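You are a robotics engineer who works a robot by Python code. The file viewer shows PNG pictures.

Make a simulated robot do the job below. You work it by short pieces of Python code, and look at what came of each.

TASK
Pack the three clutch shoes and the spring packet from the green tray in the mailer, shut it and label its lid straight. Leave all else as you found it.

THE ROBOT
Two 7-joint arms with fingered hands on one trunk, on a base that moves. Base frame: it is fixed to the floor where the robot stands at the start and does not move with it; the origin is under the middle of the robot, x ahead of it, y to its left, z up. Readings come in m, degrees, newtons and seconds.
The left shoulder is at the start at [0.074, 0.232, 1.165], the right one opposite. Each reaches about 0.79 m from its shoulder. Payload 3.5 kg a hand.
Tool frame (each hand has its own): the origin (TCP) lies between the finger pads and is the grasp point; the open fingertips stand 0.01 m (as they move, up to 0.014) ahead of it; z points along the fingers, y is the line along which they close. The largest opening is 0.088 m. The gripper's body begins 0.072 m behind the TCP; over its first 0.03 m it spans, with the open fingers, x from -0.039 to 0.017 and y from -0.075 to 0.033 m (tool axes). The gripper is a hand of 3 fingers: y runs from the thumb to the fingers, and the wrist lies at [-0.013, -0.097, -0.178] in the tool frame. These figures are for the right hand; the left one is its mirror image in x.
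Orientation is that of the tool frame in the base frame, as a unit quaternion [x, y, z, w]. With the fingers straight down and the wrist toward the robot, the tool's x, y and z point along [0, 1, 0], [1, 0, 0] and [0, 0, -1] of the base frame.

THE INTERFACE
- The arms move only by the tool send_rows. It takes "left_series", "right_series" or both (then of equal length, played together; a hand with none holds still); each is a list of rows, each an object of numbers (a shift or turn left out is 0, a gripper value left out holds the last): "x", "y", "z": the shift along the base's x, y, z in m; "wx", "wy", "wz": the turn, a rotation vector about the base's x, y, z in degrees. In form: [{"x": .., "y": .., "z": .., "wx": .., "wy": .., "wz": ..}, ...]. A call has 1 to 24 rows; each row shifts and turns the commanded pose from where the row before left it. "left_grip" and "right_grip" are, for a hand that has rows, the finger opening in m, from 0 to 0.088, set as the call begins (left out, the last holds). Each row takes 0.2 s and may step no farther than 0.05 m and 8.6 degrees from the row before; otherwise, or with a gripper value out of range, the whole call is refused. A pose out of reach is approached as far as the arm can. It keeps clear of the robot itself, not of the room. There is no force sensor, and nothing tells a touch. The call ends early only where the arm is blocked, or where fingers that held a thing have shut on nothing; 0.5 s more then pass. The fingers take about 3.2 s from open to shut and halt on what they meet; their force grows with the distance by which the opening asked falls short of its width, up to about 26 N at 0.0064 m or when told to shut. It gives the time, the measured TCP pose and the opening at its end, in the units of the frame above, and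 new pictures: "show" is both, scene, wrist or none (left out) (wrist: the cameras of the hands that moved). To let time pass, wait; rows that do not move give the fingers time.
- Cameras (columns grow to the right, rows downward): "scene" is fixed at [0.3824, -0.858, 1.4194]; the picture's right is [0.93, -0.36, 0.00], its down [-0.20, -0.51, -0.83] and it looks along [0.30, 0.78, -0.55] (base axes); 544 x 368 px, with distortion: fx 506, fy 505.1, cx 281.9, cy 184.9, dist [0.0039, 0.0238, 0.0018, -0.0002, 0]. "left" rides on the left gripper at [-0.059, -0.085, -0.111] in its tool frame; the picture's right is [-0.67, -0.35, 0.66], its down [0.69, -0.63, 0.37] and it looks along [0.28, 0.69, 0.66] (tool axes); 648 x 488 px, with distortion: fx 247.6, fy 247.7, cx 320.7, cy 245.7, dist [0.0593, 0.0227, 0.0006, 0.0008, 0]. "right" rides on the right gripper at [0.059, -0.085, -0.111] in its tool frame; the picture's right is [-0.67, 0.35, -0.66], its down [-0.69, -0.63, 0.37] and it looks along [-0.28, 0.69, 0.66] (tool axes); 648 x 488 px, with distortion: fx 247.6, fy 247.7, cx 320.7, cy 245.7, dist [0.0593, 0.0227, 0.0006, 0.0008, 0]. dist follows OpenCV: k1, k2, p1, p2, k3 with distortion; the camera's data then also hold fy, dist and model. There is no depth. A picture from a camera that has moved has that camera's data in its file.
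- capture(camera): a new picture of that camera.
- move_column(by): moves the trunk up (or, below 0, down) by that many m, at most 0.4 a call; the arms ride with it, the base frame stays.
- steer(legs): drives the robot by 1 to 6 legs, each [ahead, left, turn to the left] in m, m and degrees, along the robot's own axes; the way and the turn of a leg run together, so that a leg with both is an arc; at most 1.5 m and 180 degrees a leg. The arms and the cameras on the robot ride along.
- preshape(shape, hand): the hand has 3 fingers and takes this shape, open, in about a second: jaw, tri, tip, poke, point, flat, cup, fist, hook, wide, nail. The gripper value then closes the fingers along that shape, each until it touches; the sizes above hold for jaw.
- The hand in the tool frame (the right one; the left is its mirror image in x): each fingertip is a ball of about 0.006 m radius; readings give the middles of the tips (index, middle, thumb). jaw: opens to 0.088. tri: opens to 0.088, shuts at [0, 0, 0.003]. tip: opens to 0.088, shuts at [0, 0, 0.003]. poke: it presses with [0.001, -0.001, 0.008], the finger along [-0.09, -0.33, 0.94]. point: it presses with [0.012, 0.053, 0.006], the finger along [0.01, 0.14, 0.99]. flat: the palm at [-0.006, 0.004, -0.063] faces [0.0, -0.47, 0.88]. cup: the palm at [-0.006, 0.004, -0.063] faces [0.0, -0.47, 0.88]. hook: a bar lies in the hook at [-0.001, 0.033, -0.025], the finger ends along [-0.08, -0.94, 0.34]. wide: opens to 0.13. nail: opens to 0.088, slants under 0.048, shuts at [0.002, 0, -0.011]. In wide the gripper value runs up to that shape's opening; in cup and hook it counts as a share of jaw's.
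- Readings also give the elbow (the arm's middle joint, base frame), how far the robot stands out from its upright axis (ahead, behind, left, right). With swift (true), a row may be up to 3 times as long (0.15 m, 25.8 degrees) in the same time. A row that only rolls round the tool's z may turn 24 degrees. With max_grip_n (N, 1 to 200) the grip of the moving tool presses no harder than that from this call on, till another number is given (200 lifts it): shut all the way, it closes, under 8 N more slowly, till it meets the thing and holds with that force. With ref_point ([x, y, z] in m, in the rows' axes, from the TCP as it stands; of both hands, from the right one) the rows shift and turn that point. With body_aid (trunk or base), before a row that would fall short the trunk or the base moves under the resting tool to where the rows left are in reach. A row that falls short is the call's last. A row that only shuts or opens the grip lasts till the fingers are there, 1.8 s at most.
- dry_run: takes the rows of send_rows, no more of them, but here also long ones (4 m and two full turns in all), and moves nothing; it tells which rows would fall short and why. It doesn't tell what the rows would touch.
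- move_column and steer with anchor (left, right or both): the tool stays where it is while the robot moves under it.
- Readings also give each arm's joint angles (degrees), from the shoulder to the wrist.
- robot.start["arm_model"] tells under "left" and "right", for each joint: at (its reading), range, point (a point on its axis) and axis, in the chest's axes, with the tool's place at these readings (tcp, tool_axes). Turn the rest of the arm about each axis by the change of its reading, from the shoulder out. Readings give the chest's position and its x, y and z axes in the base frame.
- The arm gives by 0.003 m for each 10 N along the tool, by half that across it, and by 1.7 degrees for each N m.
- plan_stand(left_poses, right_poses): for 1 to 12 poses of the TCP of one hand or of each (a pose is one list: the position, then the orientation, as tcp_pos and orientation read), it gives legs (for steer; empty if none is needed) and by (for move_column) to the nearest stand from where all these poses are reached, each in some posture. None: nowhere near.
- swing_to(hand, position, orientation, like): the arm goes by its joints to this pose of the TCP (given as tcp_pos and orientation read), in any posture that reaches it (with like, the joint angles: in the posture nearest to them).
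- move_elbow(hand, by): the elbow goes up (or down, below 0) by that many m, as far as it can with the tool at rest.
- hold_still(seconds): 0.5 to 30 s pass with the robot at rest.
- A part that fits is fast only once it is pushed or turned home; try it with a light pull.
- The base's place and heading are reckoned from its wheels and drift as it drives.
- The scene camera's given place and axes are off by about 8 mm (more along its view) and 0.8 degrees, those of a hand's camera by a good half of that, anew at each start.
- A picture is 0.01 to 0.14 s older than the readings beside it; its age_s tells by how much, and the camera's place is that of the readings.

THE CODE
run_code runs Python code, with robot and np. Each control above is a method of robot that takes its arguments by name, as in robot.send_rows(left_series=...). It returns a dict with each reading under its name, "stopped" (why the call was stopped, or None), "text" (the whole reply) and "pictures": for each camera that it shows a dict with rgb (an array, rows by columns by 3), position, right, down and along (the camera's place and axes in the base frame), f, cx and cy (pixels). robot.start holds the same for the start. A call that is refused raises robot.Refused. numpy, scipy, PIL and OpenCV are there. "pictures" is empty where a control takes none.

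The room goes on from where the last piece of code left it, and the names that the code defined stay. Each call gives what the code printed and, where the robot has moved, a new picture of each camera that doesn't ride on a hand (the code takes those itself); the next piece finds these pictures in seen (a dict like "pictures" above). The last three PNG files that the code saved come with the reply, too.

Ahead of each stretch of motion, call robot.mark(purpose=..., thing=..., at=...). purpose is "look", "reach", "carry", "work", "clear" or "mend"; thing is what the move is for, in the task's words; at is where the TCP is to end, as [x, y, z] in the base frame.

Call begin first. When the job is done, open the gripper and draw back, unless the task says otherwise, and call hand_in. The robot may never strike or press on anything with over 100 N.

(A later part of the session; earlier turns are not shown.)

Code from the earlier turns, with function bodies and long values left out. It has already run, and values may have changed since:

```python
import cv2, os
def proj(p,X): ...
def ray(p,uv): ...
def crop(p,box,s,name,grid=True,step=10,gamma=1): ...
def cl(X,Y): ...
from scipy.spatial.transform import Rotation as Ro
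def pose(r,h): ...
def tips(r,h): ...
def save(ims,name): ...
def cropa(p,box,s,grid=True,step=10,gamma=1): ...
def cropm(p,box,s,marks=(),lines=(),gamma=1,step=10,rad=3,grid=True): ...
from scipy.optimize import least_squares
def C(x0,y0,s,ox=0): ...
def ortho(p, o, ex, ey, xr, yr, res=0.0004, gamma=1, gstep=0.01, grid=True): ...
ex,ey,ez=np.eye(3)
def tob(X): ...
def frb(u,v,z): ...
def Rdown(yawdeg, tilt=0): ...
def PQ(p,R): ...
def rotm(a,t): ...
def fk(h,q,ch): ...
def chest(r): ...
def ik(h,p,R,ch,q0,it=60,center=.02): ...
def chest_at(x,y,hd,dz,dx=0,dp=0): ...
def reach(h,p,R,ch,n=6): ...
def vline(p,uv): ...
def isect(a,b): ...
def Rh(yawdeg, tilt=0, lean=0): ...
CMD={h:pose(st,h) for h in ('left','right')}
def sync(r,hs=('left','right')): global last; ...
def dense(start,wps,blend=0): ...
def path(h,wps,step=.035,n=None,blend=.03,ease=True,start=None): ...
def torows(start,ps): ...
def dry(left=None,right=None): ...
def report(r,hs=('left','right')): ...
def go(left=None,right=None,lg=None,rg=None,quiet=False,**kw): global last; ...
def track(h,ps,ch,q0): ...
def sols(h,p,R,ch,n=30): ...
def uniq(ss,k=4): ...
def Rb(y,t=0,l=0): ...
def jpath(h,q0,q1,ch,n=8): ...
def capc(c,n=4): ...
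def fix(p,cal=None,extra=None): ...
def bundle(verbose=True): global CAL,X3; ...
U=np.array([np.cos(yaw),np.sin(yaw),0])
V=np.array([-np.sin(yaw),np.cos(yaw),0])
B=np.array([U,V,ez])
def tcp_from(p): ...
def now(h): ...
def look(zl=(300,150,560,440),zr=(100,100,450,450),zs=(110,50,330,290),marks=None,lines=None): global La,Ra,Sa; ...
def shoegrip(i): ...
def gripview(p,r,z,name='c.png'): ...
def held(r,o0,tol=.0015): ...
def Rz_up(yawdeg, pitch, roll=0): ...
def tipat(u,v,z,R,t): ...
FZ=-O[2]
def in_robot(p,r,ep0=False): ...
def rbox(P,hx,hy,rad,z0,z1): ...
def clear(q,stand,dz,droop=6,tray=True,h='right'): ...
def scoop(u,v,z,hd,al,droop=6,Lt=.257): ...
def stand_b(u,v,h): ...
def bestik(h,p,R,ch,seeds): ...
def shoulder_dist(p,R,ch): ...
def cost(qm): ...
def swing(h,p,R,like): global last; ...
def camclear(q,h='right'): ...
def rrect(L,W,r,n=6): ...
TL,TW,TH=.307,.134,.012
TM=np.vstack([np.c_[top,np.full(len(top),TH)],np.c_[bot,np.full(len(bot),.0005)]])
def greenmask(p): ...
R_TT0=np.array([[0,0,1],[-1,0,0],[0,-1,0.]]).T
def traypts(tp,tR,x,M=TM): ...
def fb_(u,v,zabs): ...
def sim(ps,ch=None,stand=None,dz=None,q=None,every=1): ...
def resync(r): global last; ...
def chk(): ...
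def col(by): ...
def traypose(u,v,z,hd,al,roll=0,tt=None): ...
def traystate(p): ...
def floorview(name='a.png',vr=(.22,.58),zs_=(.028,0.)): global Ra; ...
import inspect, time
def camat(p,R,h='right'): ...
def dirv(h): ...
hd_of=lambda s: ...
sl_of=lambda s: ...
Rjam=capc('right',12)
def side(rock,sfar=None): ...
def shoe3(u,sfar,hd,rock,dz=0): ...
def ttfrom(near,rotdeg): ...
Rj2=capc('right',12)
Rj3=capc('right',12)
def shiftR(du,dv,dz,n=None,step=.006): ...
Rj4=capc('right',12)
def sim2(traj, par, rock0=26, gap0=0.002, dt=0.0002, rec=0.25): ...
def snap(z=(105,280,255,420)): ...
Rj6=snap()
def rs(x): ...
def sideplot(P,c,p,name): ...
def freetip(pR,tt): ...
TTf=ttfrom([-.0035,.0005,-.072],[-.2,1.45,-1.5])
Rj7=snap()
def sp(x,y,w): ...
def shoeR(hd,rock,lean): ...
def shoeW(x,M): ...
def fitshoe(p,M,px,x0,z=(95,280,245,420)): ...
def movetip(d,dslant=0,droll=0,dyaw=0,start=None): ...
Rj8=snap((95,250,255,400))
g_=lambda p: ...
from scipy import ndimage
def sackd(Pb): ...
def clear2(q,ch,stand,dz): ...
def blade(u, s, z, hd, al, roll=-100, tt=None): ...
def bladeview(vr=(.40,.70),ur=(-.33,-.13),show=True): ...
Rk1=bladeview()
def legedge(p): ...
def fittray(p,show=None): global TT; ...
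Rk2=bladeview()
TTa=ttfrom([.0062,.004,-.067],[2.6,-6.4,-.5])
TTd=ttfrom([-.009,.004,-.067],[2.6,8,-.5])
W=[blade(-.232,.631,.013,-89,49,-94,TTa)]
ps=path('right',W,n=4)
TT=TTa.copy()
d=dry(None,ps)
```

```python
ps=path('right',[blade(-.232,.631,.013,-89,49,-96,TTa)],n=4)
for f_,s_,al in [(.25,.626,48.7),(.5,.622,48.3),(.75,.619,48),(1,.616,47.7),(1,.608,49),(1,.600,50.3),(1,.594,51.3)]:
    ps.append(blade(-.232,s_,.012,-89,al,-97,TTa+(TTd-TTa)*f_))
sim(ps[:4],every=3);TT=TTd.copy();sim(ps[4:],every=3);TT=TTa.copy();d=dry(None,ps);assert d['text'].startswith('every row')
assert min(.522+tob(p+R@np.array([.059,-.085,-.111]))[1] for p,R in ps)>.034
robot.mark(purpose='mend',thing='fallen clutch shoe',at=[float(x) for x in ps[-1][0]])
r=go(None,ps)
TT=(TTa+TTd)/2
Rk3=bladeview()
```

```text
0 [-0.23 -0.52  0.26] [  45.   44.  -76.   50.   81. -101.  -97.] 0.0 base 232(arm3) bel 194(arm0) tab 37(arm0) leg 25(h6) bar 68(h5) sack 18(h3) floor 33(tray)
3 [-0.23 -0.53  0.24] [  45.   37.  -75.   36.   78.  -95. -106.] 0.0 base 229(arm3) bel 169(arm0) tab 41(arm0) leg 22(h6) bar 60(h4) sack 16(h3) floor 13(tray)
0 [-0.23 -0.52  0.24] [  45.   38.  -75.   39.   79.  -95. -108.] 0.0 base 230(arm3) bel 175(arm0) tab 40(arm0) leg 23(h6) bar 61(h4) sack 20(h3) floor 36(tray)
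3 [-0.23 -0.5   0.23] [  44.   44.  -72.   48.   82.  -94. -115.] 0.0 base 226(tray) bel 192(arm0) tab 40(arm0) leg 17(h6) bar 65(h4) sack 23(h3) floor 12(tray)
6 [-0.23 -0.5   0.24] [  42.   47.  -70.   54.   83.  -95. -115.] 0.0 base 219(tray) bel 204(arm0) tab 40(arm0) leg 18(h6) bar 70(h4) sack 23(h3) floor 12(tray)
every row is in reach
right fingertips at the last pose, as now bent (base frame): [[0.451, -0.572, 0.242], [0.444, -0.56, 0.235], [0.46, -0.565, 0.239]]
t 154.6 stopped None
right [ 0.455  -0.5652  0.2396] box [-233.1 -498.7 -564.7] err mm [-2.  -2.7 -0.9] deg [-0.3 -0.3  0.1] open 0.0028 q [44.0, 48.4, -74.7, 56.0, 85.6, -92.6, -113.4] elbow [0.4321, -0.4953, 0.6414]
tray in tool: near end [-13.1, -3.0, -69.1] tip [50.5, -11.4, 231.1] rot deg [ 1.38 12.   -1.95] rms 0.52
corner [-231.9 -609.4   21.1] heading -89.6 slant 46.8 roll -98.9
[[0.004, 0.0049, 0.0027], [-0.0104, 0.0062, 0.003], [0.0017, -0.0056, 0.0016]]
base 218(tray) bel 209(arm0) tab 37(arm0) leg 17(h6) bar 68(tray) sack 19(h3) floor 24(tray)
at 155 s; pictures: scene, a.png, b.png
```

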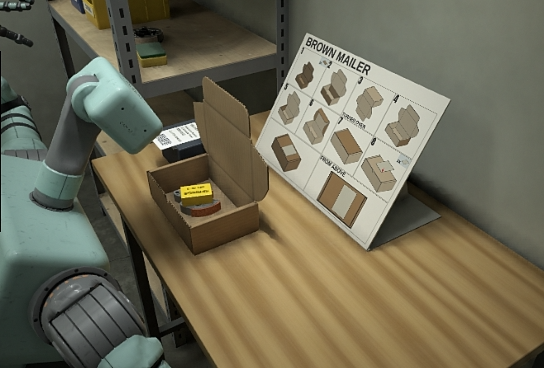

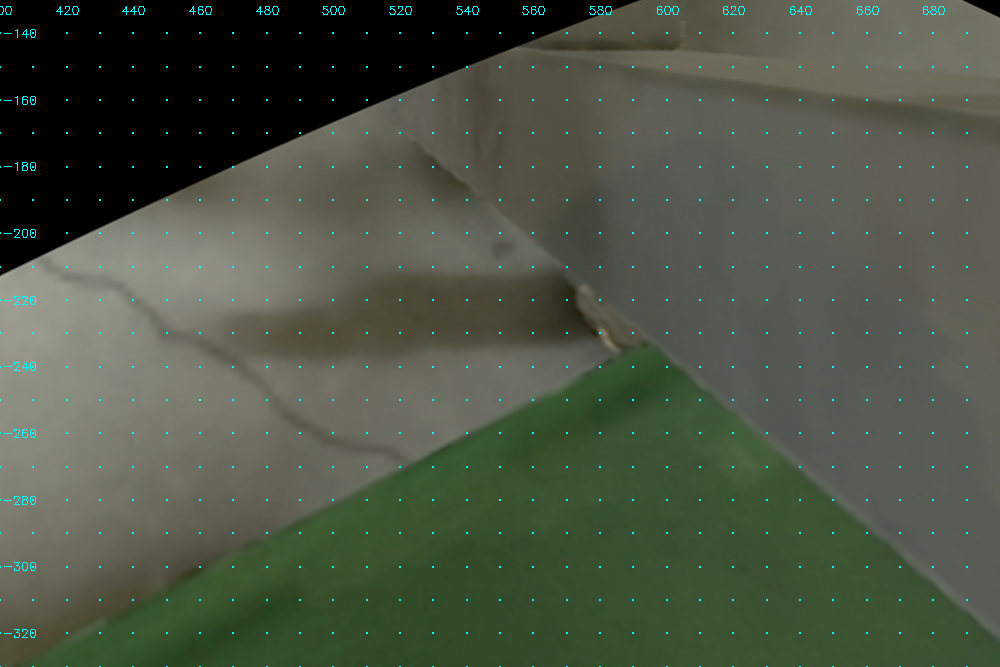

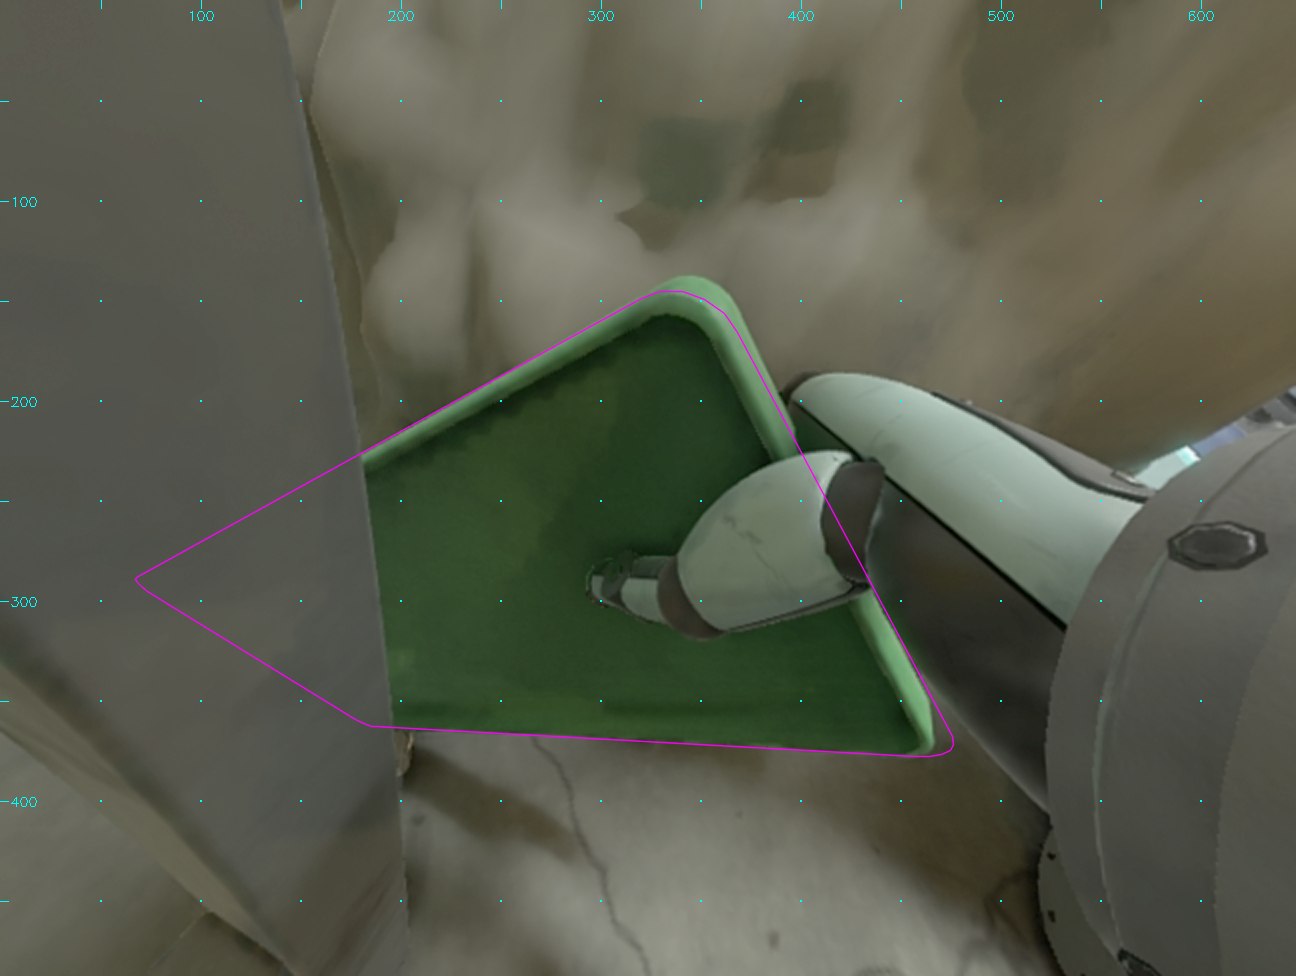

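```python
def cornerof(pR,tt=None):
    Q=traypts(pR[0],pR[1],TT if tt is None else tt,np.array([[TL/2,TW/2,TH/2]]))[0];return Q
def moveblade(d,dsl=0,dyaw=0,start=None):
    p,R=start or CMD['right'];c=cornerof((p,R));ax=R@(Ro.from_rotvec(TT[3:]).as_matrix()@R_TT0)[:,0];hz=np.cross(ez,ax);hz/=np.linalg.norm(hz)
    Q=rotm(ez,np.radians(dyaw))@rotm(hz,np.radians(dsl));return c+U*d[0]+V*d[1]+ez*d[2]+Q@(p-c),Q@R
ps=[moveblade([0,-.004,-.004]),moveblade([0,-.008,-.008],-.5)]+[moveblade([0,-.008+.006*k,-.008-.0002*k],-.5+.75*k) for k in range(1,8)]
sim(ps,every=2);d=dry(None,ps);assert d['text'].startswith('every row')
print([round(.522+tob(p+R@np.array([.059,-.085,-.111]))[1],3) for p,R in ps])
robot.mark(purpose='mend',thing='fallen clutch shoe',at=[float(x) for x in ps[-1][0]])
r=go(None,ps)
Rk4=bladeview()
```

```text
0 [-0.23 -0.5   0.24] [  44.   46.  -74.   51.   85.  -92. -117.] 0.0 base 223(tray) bel 202(arm0) tab 37(arm0) leg 14(h6) bar 64(tray) sack 23(h3) floor 17(tray)
2 [-0.23 -0.5   0.23] [  44.   45.  -73.   50.   85.  -91. -118.] 0.0 base 222(tray) bel 198(arm0) tab 39(arm0) leg 14(h6) bar 63(tray) sack 23(h3) floor 13(tray)
4 [-0.23 -0.49  0.24] [  43.   47.  -72.   53.   85.  -92. -118.] 0.0 base 216(tray) bel 202(arm0) tab 39(arm0) leg 17(h6) bar 63(tray) sack 23(h3) floor 12(tray)
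6 [-0.23 -0.49  0.24] [  43.   48.  -71.   55.   85.  -93. -118.] 0.0 base 211(tray) bel 206(arm0) tab 40(arm0) leg 20(h6) bar 63(tray) sack 23(h3) floor 12(tray)
8 [-0.23 -0.48  0.24] [  42.   49.  -70.   58.   86.  -93. -118.] 0.0 base 206(tray) bel 209(arm0) tab 40(arm0) leg 23(h6) bar 63(tray) sack 23(h3) floor 12(tray)
every row is in reach
right fingertips at the last pose, as now bent (base frame): [[0.447, -0.556, 0.239], [0.442, -0.543, 0.234], [0.457, -0.55, 0.238]]
[np.float64(0.035), np.float64(0.034), np.float64(0.036), np.float64(0.037), np.float64(0.039), np.float64(0.041), np.float64(0.042), np.float64(0.044), np.float64(0.045)]
t 156.8 stopped None
right [ 0.4512 -0.5498  0.2398] box [-233.8 -482.9 -564.5] err mm [-2.7 -2.5  0.2] deg [-0.5 -0.3  0.2] open 0.0013 q [43.3, 50.1, -73.4, 60.1, 86.4, -91.5, -115.8] elbow [0.4294, -0.5025, 0.6452]
tray in tool: near end [-17.0, 2.4, -64.1] tip [61.3, -9.1, 232.5] rot deg [ 2.07 14.8  -0.72] rms 0.35
corner [-229.5 -588.7   12.4] heading -87.8 slant 48.7 roll -96.5
[[0.0052, 0.0067, 0.0031], [-0.0099, 0.0079, 0.003], [0.0009, -0.0054, 0.0021]]
base 205(tray) bel 214(arm0) tab 37(arm0) leg 23(h6) bar 72(tray) sack 19(h3) floor 17(tray)
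at 157 s; pictures: scene, a.png, b.png
```

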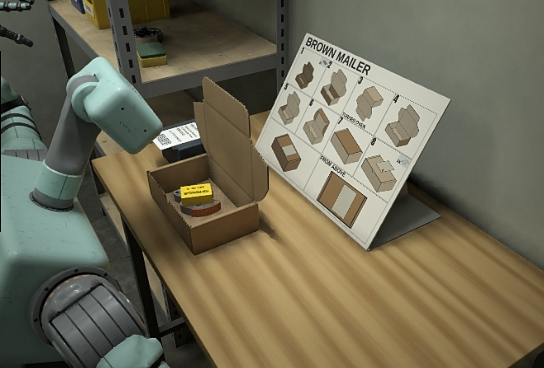

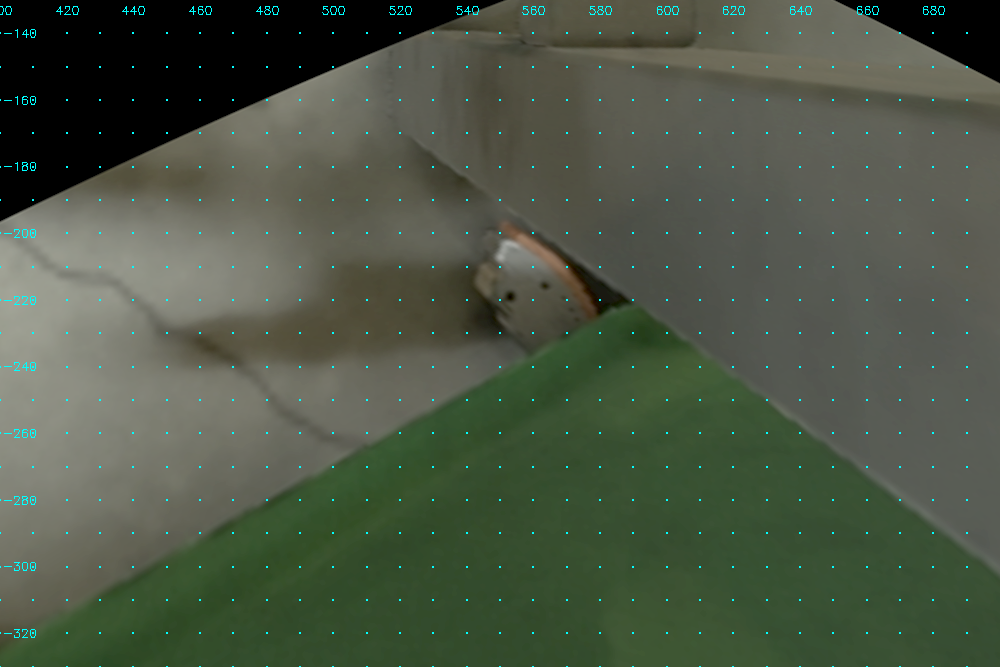

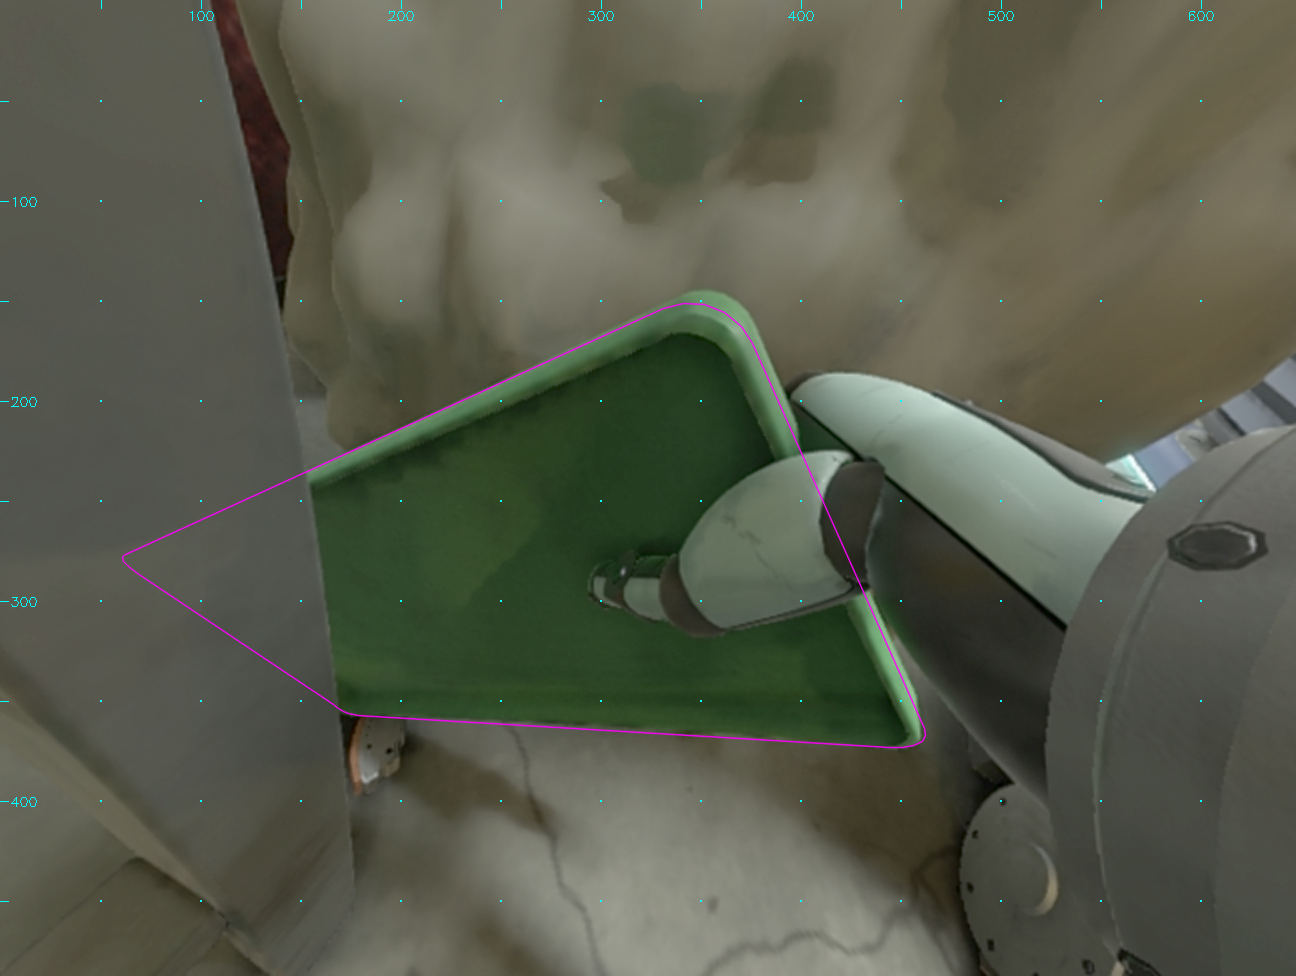

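```python
ps=[moveblade([-.003*min(1,k/3),.0065*k,0],.8*k) for k in range(1,9)]
sim(ps,every=7);d=dry(None,ps);assert d['text'].startswith('every row')
assert min(.522+tob(p+R@np.array([.059,-.085,-.111]))[1] for p,R in ps)>.034
robot.mark(purpose='mend',thing='fallen clutch shoe',at=[float(x) for x in ps[-1][0]])
r=go(None,ps)
Rk5=bladeview((.36,.66))
```

```text
0 [-0.23 -0.48  0.24] [  43.   50.  -73.   59.   87.  -92. -117.] 0.0 base 202(tray) bel 213(arm0) tab 37(arm0) leg 25(h6) bar 69(tray) sack 22(h3) floor 13(tray)
7 [-0.23 -0.45  0.25] [  42.   53.  -69.   67.   89.  -93. -118.] 0.0 base 184(tray) bel 223(arm0) tab 40(arm0) leg 36(h6) bar 70(tray) sack 27(h3) floor 13(tray)
every row is in reach
right fingertips at the last pose, as now bent (base frame): [[0.439, -0.531, 0.25], [0.433, -0.518, 0.245], [0.449, -0.524, 0.248]]
t 158.9 stopped None
right [ 0.4433 -0.5239  0.249 ] box [-236.4 -455.9 -555.3] err mm [-3.2 -1.8 -1. ] deg [-0.2 -0.2  0.1] open 0.0012 q [42.3, 53.8, -71.8, 68.9, 89.2, -91.4, -117.1] elbow [0.4306, -0.5186, 0.6586]
tray in tool: near end [-18.4, 4.3, -62.7] tip [62.2, -11.6, 233.1] rot deg [ 2.85 15.25 -1.19] rms 0.47
corner [-230.8 -535.8   11.1] heading -86.4 slant 55.1 roll -95.7
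[[0.0052, 0.0067, 0.0031], [-0.0099, 0.0079, 0.003], [-0.0003, -0.0051, 0.0017]]
base 182(tray) bel 227(arm0) tab 37(arm0) leg 36(h6) bar 72(tray) sack 24(h3) floor 15(tray)
at 159 s; pictures: scene, a.png, b.png
```

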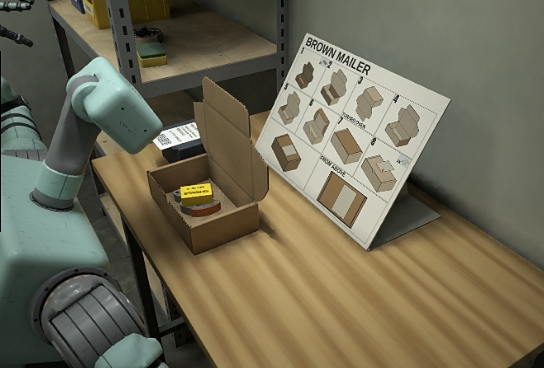

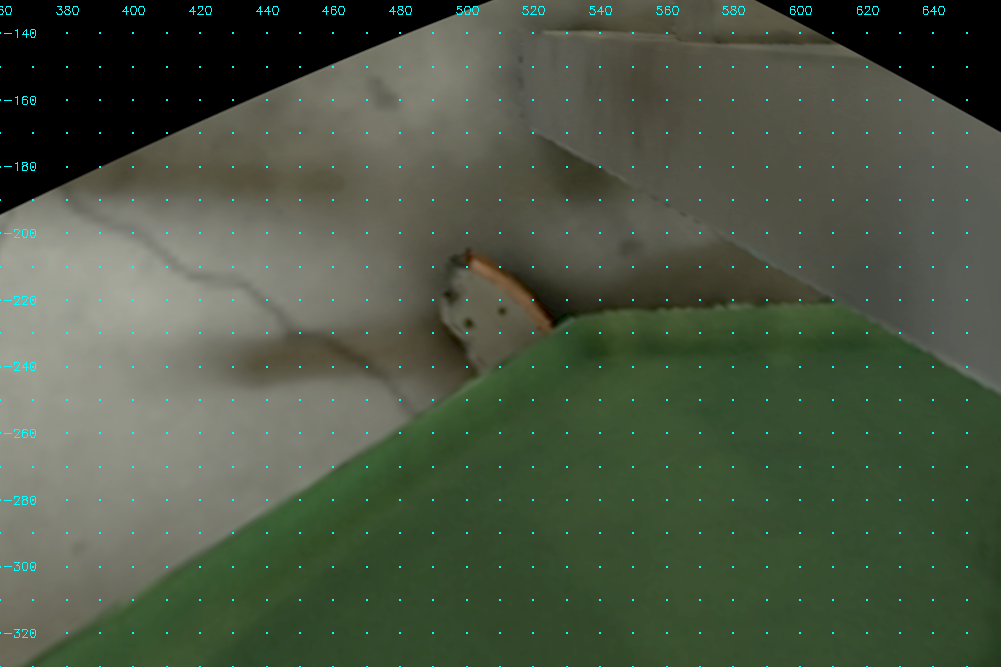

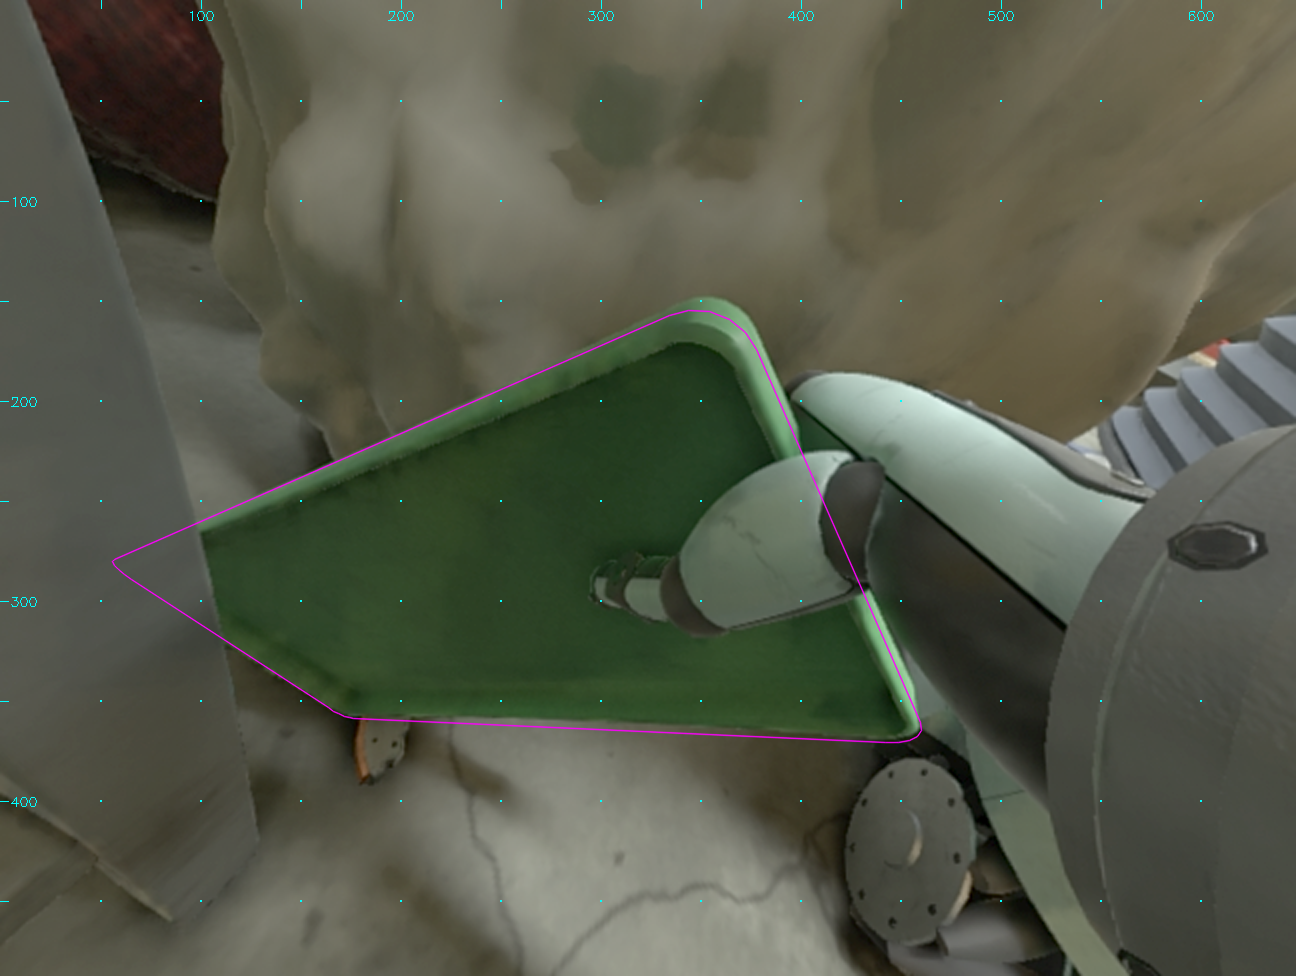

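```python
def traymodel(L,W_,H,rc,fl):
    out=[]
    for z,ins in ((H,0),(0,fl)):
        for cx,cy,a0 in ((1,1,0),(-1,1,90),(-1,-1,180),(1,-1,270)):
            for a in np.radians(a0+np.linspace(0,90,6)): out.append([cx*(L/2-rc)+(rc-ins)*np.cos(a),cy*(W_/2-rc)+(rc-ins)*np.sin(a),z])
    return np.array(out)
print(TM[[0,5,24,29]])
def edgepts(p,tt):
    f=fix(p);tp,tR=tcp_from(p);uv=proj(f,traypts(tp,tR,tt));H=uv[cv2.convexHull(uv.astype(np.float32),returnPoints=False).ravel()]
    a=p['rgb'].astype(float);Q=[];c=H.mean(0);t=np.arange(-6,6.01,.25)
    for A,Bb in zip(H,np.roll(H,-1,0)):
        l=np.linalg.norm(Bb-A);n=np.array([(Bb-A)[1],-(Bb-A)[0]])/(l+1e-9);n*=np.sign(n@(A-c))
        for s in np.arange(.5,l,3):
            q=A+(Bb-A)*s/l
            if (q[0]>345 and 170<q[1]<345) or q[0]>450: continue
            pr_=np.stack([ndimage.map_coordinates(a[...,k],[q[1]+t*n[1],q[0]+t*n[0]],order=1) for k in range(3)],1)
            g=pr_[:,1]-(pr_[:,0]+pr_[:,2])/2*0-pr_[:,0];gi,go_=g[4:12].mean(),g[-8:].mean()
            if gi-go_<14: continue
            dg=np.linalg.norm(np.gradient(pr_,axis=0),axis=1);k=np.where(g>(gi+go_)/2)[0][-1];w=dg**2*(abs(t-t[k])<1.8)
            Q.append(q+n*(w@t)/w.sum())
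    return f,tp,tR,np.array(Q)
TTnow=TT.copy();D=[];X0=[]
import io,contextlib
for p in (Rjam,Rj2,Rj4,Rj7,Rj8,Rk1):
    TT=TTf.copy()
    with contextlib.redirect_stdout(io.StringIO()): fittray(p);fittray(p)
    D.append(edgepts(p,TT));X0.append(TT.copy())
TT=TTnow
def rs(x):
    M=traymodel(x[0],.134,x[1],x[2],x[3]);out=[]
    for i,(f,tp,tR,Q) in enumerate(D):
        uv=proj(f,traypts(tp,tR,x[4+6*i:10+6*i],M));H=uv[cv2.convexHull(uv.astype(np.float32),returnPoints=False).ravel()]
        E=np.roll(H,-1,0)-H;N=np.c_[E[:,1],-E[:,0]];N/=np.linalg.norm(N,axis=1)[:,None]+1e-9
        if ((H.mean(0)-H[0])@N[0])>0:N=-N
        out.append((Q@N.T-(H*N).sum(1)).max(1))
    return np.concatenate(out)
s_=least_squares(rs,np.r_[.307,.012,.01,.002,np.concatenate(X0)],loss='soft_l1',f_scale=.4,x_scale=[.001]*4+([.001]*3+[.01]*3)*6)
print(s_.x[:4].round(4),np.sqrt((s_.fun**2).mean()),np.median(abs(s_.fun)))
for i,(f,tp,tR,Q) in enumerate(D):
    x=s_.x[4+6*i:10+6*i];P=traypts(tp,tR,x,np.array([[s_.x[0]/2,.06,0],[s_.x[0]/2,-.06,0],[s_.x[0]/2,0,s_.x[1]]]));Rm_=Ro.from_rotvec(x[3:]).as_matrix()@R_TT0
    print(((np.array([tob(a) for a in P])-[0,0,FZ])*1000).round(1).tolist(),'bottom y at tips',round(((x[:3]-[0,0,.003])@Rm_[:,2]/Rm_[1,2])*1000,1))
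```

```text
[[0.1535 0.056  0.012 ]
 [0.1425 0.067  0.012 ]
 [0.1515 0.056  0.0005]
 [0.1425 0.065  0.0005]]
[ 3.228e-01  8.800e-03  1.020e-02 -1.000e-04] 0.5423307170495015 0.30180235657928733
[[-85.2, -460.4, -5.2], [-205.2, -460.7, -5.4], [-145.2, -467.2, 0.4]] bottom y at tips 2.4
[[-87.8, -472.9, -0.5], [-207.7, -469.2, -3.3], [-148.1, -476.3, 5.1]] bottom y at tips -0.9
[[-88.6, -459.9, -4.3], [-208.6, -459.3, -4.1], [-148.6, -465.1, 2.7]] bottom y at tips -1.6
[[-109.3, -510.6, 25.3], [-224.4, -485.3, 2.7], [-169.3, -502.7, 20.9]] bottom y at tips 0.7
[[-85.4, -520.1, 8.9], [-205.4, -520.8, 12.2], [-145.2, -525.2, 17.9]] bottom y at tips -1.0
[[-232.0, -457.7, 14.1], [-215.2, -553.9, 83.7], [-214.9, -504.7, 48.4]] bottom y at tips -2.4
at 159 s; pictures: none, as the robot has not moved
```

```python
TL=.317;TM=traymodel(TL,.134,.012,.011,.001);TG=np.array([[x,y,z] for x in np.linspace(-TL/2,TL/2,40) for y in (-TW/2,0,TW/2) for z in (0,TH)])
for p in (Rj2,Rj3,Rj4,Rj6,Rj8):
    TT=ttfrom([-.0035,.0005,-.072],[-.2,1.45,-1.5]);fittray(p);traystate(p)
TT=TTnow.copy();fittray(Rk5)
src5=inspect.getsource(sim2).replace("def sim2(traj,par,rock0=26,","def sim5(traj,par,flip=1,rock0=26,").replace("L=PS[None]-com[:,None]","L=(PS[None]-com[:,None])*[flip,1]").replace("off=-.0015*ex+(THs[:,None]-.0015)*ey","off=-.0015*ex+(THs[:,None]-.0015)*ey")
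exec(src5)
par=np.array([(a,b,c_,d_) for a,b in ((.25,.25),(.35,.35),(.5,.35),(.5,.5)) for c_ in (.012,.015) for d_ in (0,.003)])
for flip in (1,-1):
  for tr in ([(0,.056,0,38),(.8,.034,0,38),(1.,.028,0,38),(1.2,.024,0,38),(1.5,.016,0,38),(1.8,.002,0,38)],
           [(0,.056,0,38),(.8,.034,0,38),(1.,.028,0,45),(1.4,.024,0,62),(1.7,.019,0,62),(2.2,.014,0,38),(2.5,.002,0,38)]):
    o,Fm=sim5(tr,par,flip);print('flip',flip)
    for i,p in enumerate(par): print(p.round(3).tolist(),' | '.join('%3.0f %3.0f %2.0f'%tuple(a) for a in o[:,i]),' F%.1f'%Fm[i])
```

```text
tray in tool: near end [-4.2, 0.2, -76.4] tip [5.4, 1.3, 240.4] rot deg [-0.21  1.75 -0.8 ] rms 0.93
tip [-192.6 -552.4   56.9] corner z [57.1 56.8] heading -90.9 slant 36.8
tray in tool: near end [-3.8, 2.2, -76.1] tip [4.7, -8.0, 240.6] rot deg [ 1.83  1.57 -1.96] rms 0.99
tip [-192.4 -553.4   55.7] corner z [54.6 56.8] heading -89.7 slant 37.4
tray in tool: near end [-3.9, 1.6, -76.5] tip [5.0, -5.8, 240.3] rot deg [ 1.31  1.62 -2.09] rms 0.97
tip [-192.8 -545.3   54.1] corner z [52.7 55.4] heading -89.7 slant 38.1
tray in tool: near end [-3.6, 1.9, -77.1] tip [4.3, -4.8, 239.7] rot deg [ 1.2   1.45 -1.69] rms 0.95
tip [-192.5 -563.    53.9] corner z [53.1 54.7] heading -89.8 slant 38.4
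tray in tool: near end [-5.6, 0.4, -75.5] tip [8.0, -0.1, 241.3] rot deg [0.16 2.45 3.87] rms 0.85
tip [-190.9 -582.3   69.6] corner z [66.6 72.5] heading -89.1 slant 32.8
tray in tool: near end [-19.7, 4.6, -67.5] tip [63.5, -11.9, 237.9] rot deg [ 2.85 15.25 -1.19] rms 0.47
flip 1
[0.25, 0.25, 0.012, 0.0]  41  -5 -0 |  49  -3  0 |  54  -1  0 |  45  11  8 |  45  25 11  F1.3
[0.25, 0.25, 0.012, 0.003]  41  -7 -0 |  49  -5 -0 |  55  -3  0 |  37  12  9 |  45  23 11  F1.5
[0.25, 0.25, 0.015, 0.0]  45  -7 -0 |  53  -5  0 |  61  -4  1 |  46  10 10 |  40  28 13  F2.1
[0.25, 0.25, 0.015, 0.003]  45  -9 -0 |  53  -6  0 |  61  -5  1 |  53   5  8 |  40  26 13  F2.1
[0.35, 0.35, 0.012, 0.0]  37  -4  3 |  43  -0  3 |  47   2  3 |  51   8  6 |  45  25 11  F1.4
[0.35, 0.35, 0.012, 0.003]  41  -8  0 |  48  -4  0 |  53  -3  1 |  69  -1  3 |  45  23 11  F3.2
[0.35, 0.35, 0.015, 0.0]  45  -7 -0 |  53  -5  0 |  60  -4  1 |  70  -4  2 |  38  27 13  F10.7
[0.35, 0.35, 0.015, 0.003]  45  -9 -0 |  53  -6  0 |  60  -5  1 |  70  -5  2 |  38  25 13  F10.8
[0.5, 0.35, 0.012, 0.0]  35  -3  3 |  41   1  4 |  45   3  4 |  51   7  6 |  44  26 11  F1.9
[0.5, 0.35, 0.012, 0.003]  38  -7  2 |  44  -3  2 |  49  -1  2 |  53   4  5 |  45  23 11  F2.6
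[0.5, 0.35, 0.015, 0.0]  41  -6  2 |  48  -3  2 |  53  -1  3 |  62  -0  4 |  37  27 13  F13.8
[0.5, 0.35, 0.015, 0.003]  44  -9 -0 |  53  -7  0 |  58  -5  0 |  68  -5  2 |  68  -4  2  F23.0
[0.5, 0.5, 0.012, 0.0]  35  -3  3 |  41   1  4 |  45   3  4 |  53   5  5 |  45  25 11  F3.1
[0.5, 0.5, 0.012, 0.003]  38  -7  2 |  44  -3  2 |  49  -1  2 |  56   1  3 |  42  21 10  F12.8
[0.5, 0.5, 0.015, 0.0]  41  -6  2 |  48  -3  2 |  53  -1  3 |  62  -0  4 |  65   2  5  F18.3
[0.5, 0.5, 0.015, 0.003]  41  -8  2 |  48  -5  2 |  53  -3  3 |  63  -2  4 |  66   0  5  F18.6
flip 1
[0.25, 0.25, 0.012, 0.0]  41  -5 -0 |  47  -2  0 |  48   2  0 |  51   5  2 |  31  19 10 |  45  25 11  F1.0
[0.25, 0.25, 0.012, 0.003]  41  -7 -0 |  47  -4 -0 |  48  -0  0 |  52   3  1 |  31  16 10 |  45  23 11  F1.0
[0.25, 0.25, 0.015, 0.0]  45  -7 -0 |  51  -4 -0 |  51   0 -0 |  51   5  3 |  25  20 13 |  40  28 13  F1.1
[0.25, 0.25, 0.015, 0.003]  45  -9 -0 |  51  -6 -0 |  51  -2 -0 |  53   2  3 |  25  18 13 |  40  26 13  F1.1
[0.35, 0.35, 0.012, 0.0]  37  -4  3 |  41   1  3 |  45   3  1 |  51   5  1 |  29  19 12 |  44  26 12  F1.5
[0.35, 0.35, 0.012, 0.003]  41  -8  0 |  47  -4  0 |  47  -0  0 |  53   2  1 |  45  11  8 |  45  23 11  F1.6
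[0.35, 0.35, 0.015, 0.0]  45  -7 -0 |  51  -4  0 |  51   0 -0 |  53   4  2 |  25  20 13 |  39  28 13  F1.7
[0.35, 0.35, 0.015, 0.003]  45  -9 -0 |  51  -6 -0 |  51  -2 -0 |  55   1  2 |  43  12 11 |  40  26 13  F2.0
[0.5, 0.35, 0.012, 0.0]  35  -3  3 |  39   1  4 |  45   3  1 |  51   5  1 |  50  10  7 |  44  26 11  F2.7
[0.5, 0.35, 0.012, 0.003]  38  -7  2 |  43  -2  2 |  45   1  1 |  51   3  1 |  51   8  7 |  45  23 11  F2.7
[0.5, 0.35, 0.015, 0.0]  41  -6  2 |  46  -2  2 |  45   2  2 |  52   4  3 |  50  10  9 |  37  29 14  F2.7
[0.5, 0.35, 0.015, 0.003]  44  -9 -0 |  51  -6 -0 |  51  -2 -0 |  56  -0  0 |  51   7  9 |  39  26 13  F3.4
[0.5, 0.5, 0.012, 0.0]  35  -3  3 |  39   1  4 |  45   3  1 |  51   5  1 |  56   3  3 |  41  23 10  F14.0
[0.5, 0.5, 0.012, 0.003]  38  -7  2 |  43  -2  2 |  45   1  1 |  51   3  1 |  57   1  3 |  41  21 11  F13.8
[0.5, 0.5, 0.015, 0.0]  41  -6  2 |  46  -2  2 |  45   3  2 |  52   4  3 |  59   1  5 |  37  21 13  F14.7
[0.5, 0.5, 0.015, 0.003]  41  -8  2 |  47  -4  2 |  46   0  2 |  52   3  3 |  63  -2  4 |  65   1  5  F18.5
flip -1
[0.25, 0.25, 0.012, 0.0]  37   6  4 |  42  12  6 |  43  12  7 |  43  13  7 |  44  14  7  F26.8
[0.25, 0.25, 0.012, 0.003]  36   9  4 |  41  14  7 |  41  15  7 |  42  15  7 |  42  16  7  F27.4
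[0.25, 0.25, 0.015, 0.0]  36   6  2 |  42  12  5 |  45  15  7 |  57  20 10 |  83  23  8  F0.1
[0.25, 0.25, 0.015, 0.003]  36   9  3 |  41  14  5 |  44  17  7 |  60  19  7 |  83  24  9  F4.3
[0.35, 0.35, 0.012, 0.0]  36   6  4 |  42  12  7 |  42  12  7 |  42  13  7 |  43  14  7  F27.4
[0.35, 0.35, 0.012, 0.003]  35   9  4 |  41  14  7 |  41  14  7 |  41  15  7 |  42  16  7  F27.8
[0.35, 0.35, 0.015, 0.0]  36   6  3 |  41  12  5 |  45  15  7 |  54  18  9 |  81  24  9  F4.6
[0.35, 0.35, 0.015, 0.003]  35   9  3 |  40  14  6 |  44  17  8 |  44  18  8 |  80  24  9  F9.0
[0.5, 0.35, 0.012, 0.0]  36   6  4 |  41  12  7 |  42  12  7 |  42  13  7 |  42  13  7  F27.7
[0.5, 0.35, 0.012, 0.003]  35   9  4 |  40  14  7 |  40  14  7 |  41  15  7 |  41  16  7  F28.0
[0.5, 0.35, 0.015, 0.0]  35   6  3 |  40  12  6 |  44  15  8 |  44  16  8 |  48  20 10  F18.7
[0.5, 0.35, 0.015, 0.003]  35   9  3 |  40  14  6 |  43  17  8 |  43  18  8 |  46  21  9  F20.6
[0.5, 0.5, 0.012, 0.0]  36   6  4 |  41  12  7 |  42  12  7 |  42  13  7 |  42  13  7  F27.7
[0.5, 0.5, 0.012, 0.003]  35   9  4 |  40  14  7 |  40  14  7 |  41  15  7 |  41  16  7  F28.0
[0.5, 0.5, 0.015, 0.0]  35   6  3 |  40  12  6 |  44  15  8 |  44  16  8 |  48  20 10  F18.7
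[0.5, 0.5, 0.015, 0.003]  34   9  3 |  40  14  6 |  43  17  8 |  43  18  8 |  46  21  9  F20.6
flip -1
[0.25, 0.25, 0.012, 0.0]  37   6  4 |  44  10  7 |  72   4 -1 | 109   9 24 |  97  19  7 |  78  26 12  F6.4
[0.25, 0.25, 0.012, 0.003]  36   9  4 |  44  12  7 |  72   5 -1 | 106   9 24 | 117   6  7 | 104  14  7  F6.4
[0.25, 0.25, 0.015, 0.0]  36   6  2 |  45  11  7 |  72   7 -0 |  80   7 -0 |  81  12 -0 |  91  19  4  F0.0
[0.25, 0.25, 0.015, 0.003]  36   9  3 |  44  13  7 |  72   8 -0 |  80   8 -0 |  81  12 -0 |  92  19  4  F1.0
[0.35, 0.35, 0.012, 0.0]  36   6  4 |  43  10  7 |  68   3 -0 |  70   4 -0 |  84  11  0 |  99  14  4  F9.5
[0.35, 0.35, 0.012, 0.003]  35   9  4 |  43  12  7 |  67   5 -0 |  70   5 -0 |  83  11  0 |  99  14  4  F9.5
[0.35, 0.35, 0.015, 0.0]  36   6  3 |  44  11  7 |  69   6 -0 |  80   7 -0 |  81  12  0 | 101  13  3  F4.3
[0.35, 0.35, 0.015, 0.003]  35   9  3 |  43  14  7 |  69   7 -0 |  80   8 -0 |  81  13  0 | 101  13  3  F4.7
[0.5, 0.35, 0.012, 0.0]  36   6  4 |  43  10  7 | 118   2  7 | 112   5  7 |  86  23  9 |  85  23  9  F2.0
[0.5, 0.35, 0.012, 0.003]  35   9  4 |  41  12  7 | 121  -0  7 | 119   1  7 |  95  20  7 |  87  23  9  F2.8
[0.5, 0.35, 0.015, 0.0]  35   6  3 |  44  11  7 |  61   6  3 |  80   7 -0 |  81  12  0 | 101  13  3  F5.9
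[0.5, 0.35, 0.015, 0.003]  35   9  3 |  43  14  8 |  59   7  4 |  80   8 -0 |  81  13  0 | 101  13  3  F6.3
[0.5, 0.5, 0.012, 0.0]  36   6  4 |  43  10  7 | 120   2  7 | 115   5  7 |  91  22  8 |  90  22  8  F2.0
[0.5, 0.5, 0.012, 0.003]  35   9  4 |  41  12  7 | 119  -1  7 | 113   4  7 |  87  23  9 |  86  23  9  F2.8
[0.5, 0.5, 0.015, 0.0]  35   6  3 |  44  11  7 | 126   0  7 | 122   4  6 | 119   7  6 | 106  15  6  F0.8
[0.5, 0.5, 0.015, 0.003]  34   9  3 |  43  14  8 | 127  -1  6 | 122   2  6 | 119   6  6 | 106  14  6  F0.8
at 159 s; pictures: none, as the robot has not moved
```

```python
ps=[moveblade([-.004,-.005,0],0,-2),moveblade([-.013,-.007,0],0,-5),moveblade([-.021,-.004,0],0,-8)]
for k in range(1,8): ps.append(moveblade([-.021+.0012*k,-.004+.007*k,0],.5*k,-8-1.6*k))
sim(ps,every=2);d=dry(None,ps);assert d['text'].startswith('every row')
print([round(.522+tob(p+R@np.array([.059,-.085,-.111]))[1],3) for p,R in ps])
assert min(.522+tob(p+R@np.array([.059,-.085,-.111]))[1] for p,R in ps)>.034
robot.mark(purpose='mend',thing='fallen clutch shoe',at=[float(x) for x in ps[-1][0]])
r=go(None,ps)
Rk6=bladeview((.32,.62))
```

```text
0 [-0.23 -0.46  0.25] [  42.   53.  -71.   66.   91.  -91. -119.] 0.0 base 185(tray) bel 225(arm0) tab 38(arm0) leg 28(h6) bar 74(tray) sack 25(h3) floor 8(tray)
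2 [-0.24 -0.46  0.25] [  41.   53.  -68.   65.   94.  -91. -118.] 0.0 base 185(tray) bel 225(arm0) tab 40(arm0) leg 18(h6) bar 90(tray) sack 18(h3) floor 8(tray)
4 [-0.24 -0.45  0.25] [  41.   53.  -67.   64.   97.  -92. -118.] 0.0 base 183(tray) bel 224(arm0) tab 40(arm0) leg 20(h6) bar 88(tray) sack 27(h3) floor 8(tray)
6 [-0.23 -0.44  0.25] [  41.   53.  -65.   64.  100.  -92. -117.] 0.0 base 183(tray) bel 224(arm0) tab 39(arm0) leg 22(h6) bar 86(tray) sack 28(tray) floor 8(tray)
8 [-0.22 -0.43  0.25] [  41.   52.  -63.   63.  102.  -93. -117.] 0.0 base 183(tray) bel 223(arm0) tab 39(arm0) leg 24(h6) bar 87(tray) sack 24(tray) floor 8(tray)
9 [-0.22 -0.43  0.25] [  41.   52.  -62.   63.  103.  -93. -116.] 0.0 base 183(tray) bel 222(arm0) tab 39(arm0) leg 25(h6) bar 87(tray) sack 25(tray) floor 8(tray)
every row is in reach
right fingertips at the last pose, as now bent (base frame): [[0.442, -0.501, 0.254], [0.441, -0.486, 0.25], [0.454, -0.496, 0.252]]
[np.float64(0.05), np.float64(0.043), np.float64(0.04), np.float64(0.041), np.float64(0.042), np.float64(0.043), np.float64(0.044), np.float64(0.045), np.float64(0.046), np.float64(0.047)]
t 161.4 stopped None
right [ 0.4504 -0.4958  0.2548] box [-223.8 -429.8 -549.5] err mm [-1.6 -2.2  0.1] deg [-0.1 -0.2  0.1] open 0.0034 q [42.3, 53.8, -65.3, 64.8, 104.0, -91.0, -115.9] elbow [0.4383, -0.5169, 0.6618]
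tray in tool: near end [-18.5, 3.6, -69.0] tip [65.0, -18.0, 236.0] rot deg [ 3.19 15.48 -5.65] rms 0.73
corner [-243.  -494.4    9.5] heading -104.1 slant 58.7 roll -98.6
[[0.0058, 0.0061, 0.0032], [-0.01, 0.0083, 0.0025], [-0.0003, -0.0051, 0.0017]]
base 180(tray) bel 225(tray) tab 35(arm0) leg 24(h6) bar 82(tray) sack 31(tray) floor 12(tray)
at 161 s; pictures: scene, a.png, b.png
```

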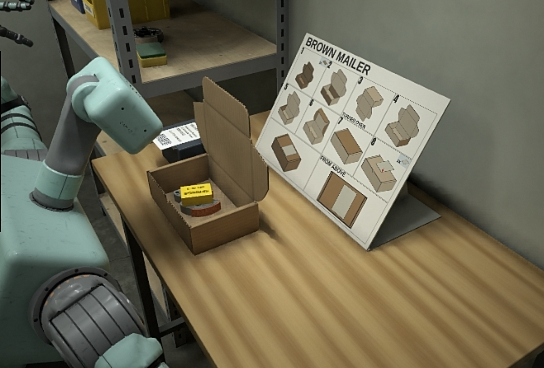

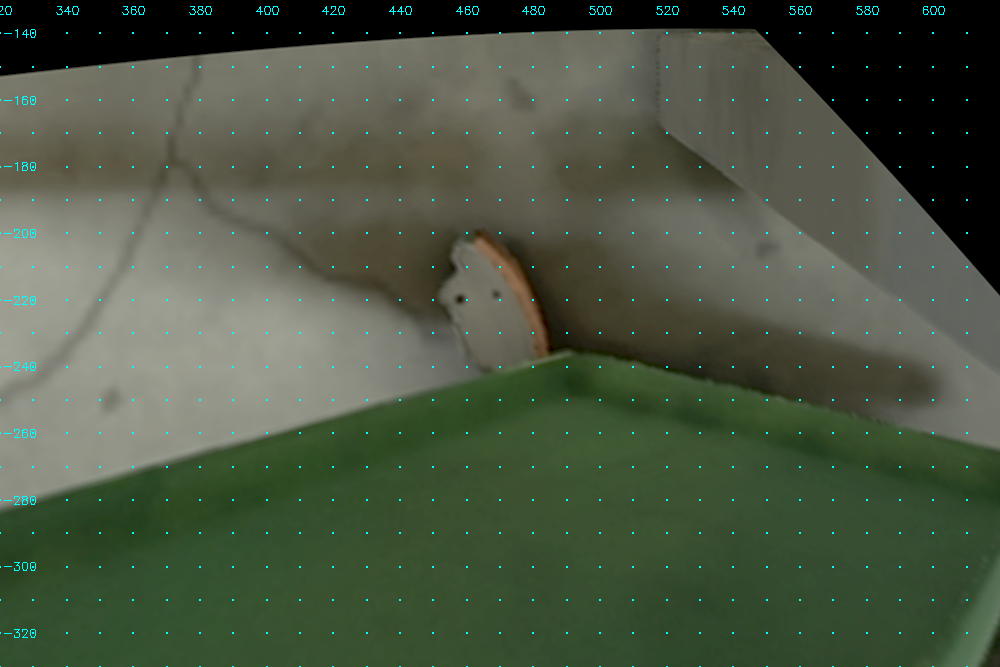

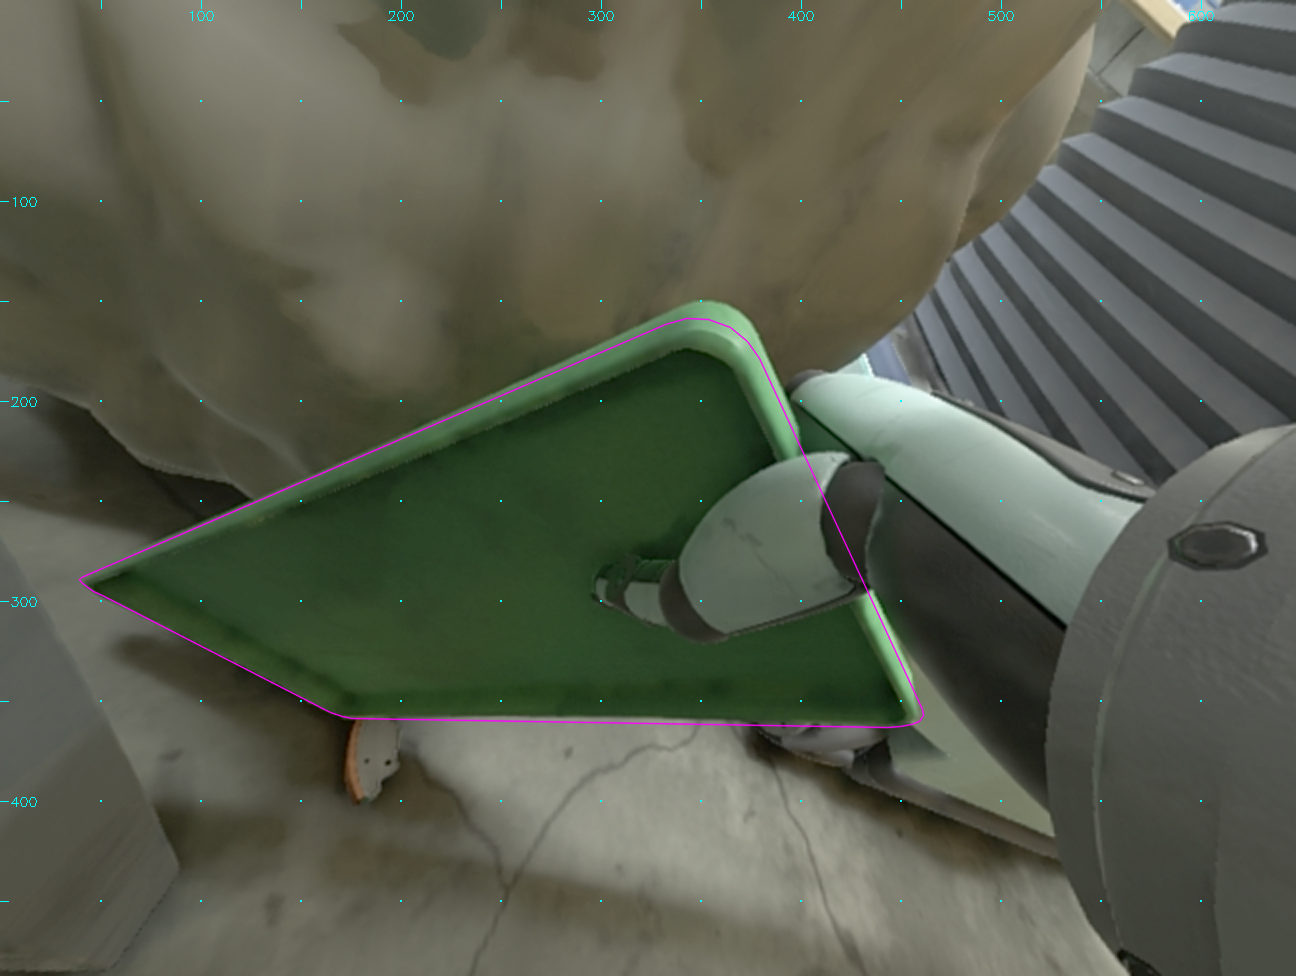

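```python
ps=[moveblade([-.004,-.004,0],0,-1),moveblade([-.009,-.002,0],0,-3)];c=np.array([-.009,-.002])
for k in range(1,10):
    c=c-dirv(-108-1.3*k)*.008;ps.append(moveblade([c[0],c[1],0],.6*k,-3-1.0*k))
sim(ps,every=3);d=dry(None,ps);assert d['text'].startswith('every row')
assert min(.522+tob(p+R@np.array([.059,-.085,-.111]))[1] for p,R in ps)>.034
robot.mark(purpose='mend',thing='fallen clutch shoe',at=[float(x) for x in ps[-1][0]])
r=go(None,ps)
Rk7=bladeview((.26,.56))
```

```text
0 [-0.22 -0.43  0.25] [  42.   53.  -64.   63.  105.  -91. -117.] 0.0 base 184(tray) bel 226(arm0) tab 37(arm0) leg 19(h6) bar 82(tray) sack 27(tray) floor 10(tray)
3 [-0.22 -0.42  0.26] [  41.   53.  -62.   63.  107.  -92. -116.] 0.0 base 184(tray) bel 225(arm0) tab 39(arm0) leg 21(h6) bar 87(tray) sack 29(tray) floor 10(tray)
6 [-0.21 -0.41  0.26] [  41.   52.  -59.   63.  109.  -93. -115.] 0.0 base 185(tray) bel 223(arm0) tab 39(arm0) leg 27(h6) bar 86(tray) sack 26(tray) floor 10(tray)
9 [-0.2  -0.4   0.26] [  41.   52.  -56.   62.  110.  -93. -115.] 0.0 base 187(tray) bel 221(arm0) tab 40(arm0) leg 34(h6) bar 87(tray) sack 25(tray) floor 10(tray)
10 [-0.2  -0.39  0.26] [  41.   51.  -55.   62.  111.  -94. -115.] 0.0 base 188(tray) bel 220(arm0) tab 40(arm0) leg 36(arm1) bar 87(tray) sack 27(tray) floor 10(tray)
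every row is in reach
right fingertips at the last pose, as now bent (base frame): [[0.458, -0.459, 0.259], [0.459, -0.444, 0.256], [0.47, -0.456, 0.258]]
t 164.0 stopped None
right [ 0.4666 -0.454   0.26  ] box [-199.6 -392.  -544.3] err mm [-1.6 -1.2 -0.2] deg [-0.2  0.2  0.5] open 0.0031 q [42.7, 53.1, -60.5, 63.7, 112.8, -90.4, -115.0] elbow [0.44, -0.5123, 0.6605]
tray in tool: near end [-19.0, 4.4, -67.3] tip [71.6, -14.1, 236.0] rot deg [ 2.92 16.69 -3.21] rms 1.37
corner [-225.8 -437.7    9.7] heading -117.1 slant 62.7 roll -97.6
[[0.0056, 0.0066, 0.0023], [-0.01, 0.0083, 0.0025], [0.0012, -0.0045, 0.0022]]
base 186(tray) bel 227(arm0) tab 34(arm0) leg 32(arm1) bar 94(tray) sack 16(tray) floor 12(tray)
at 164 s; pictures: scene, a.png, b.png
```

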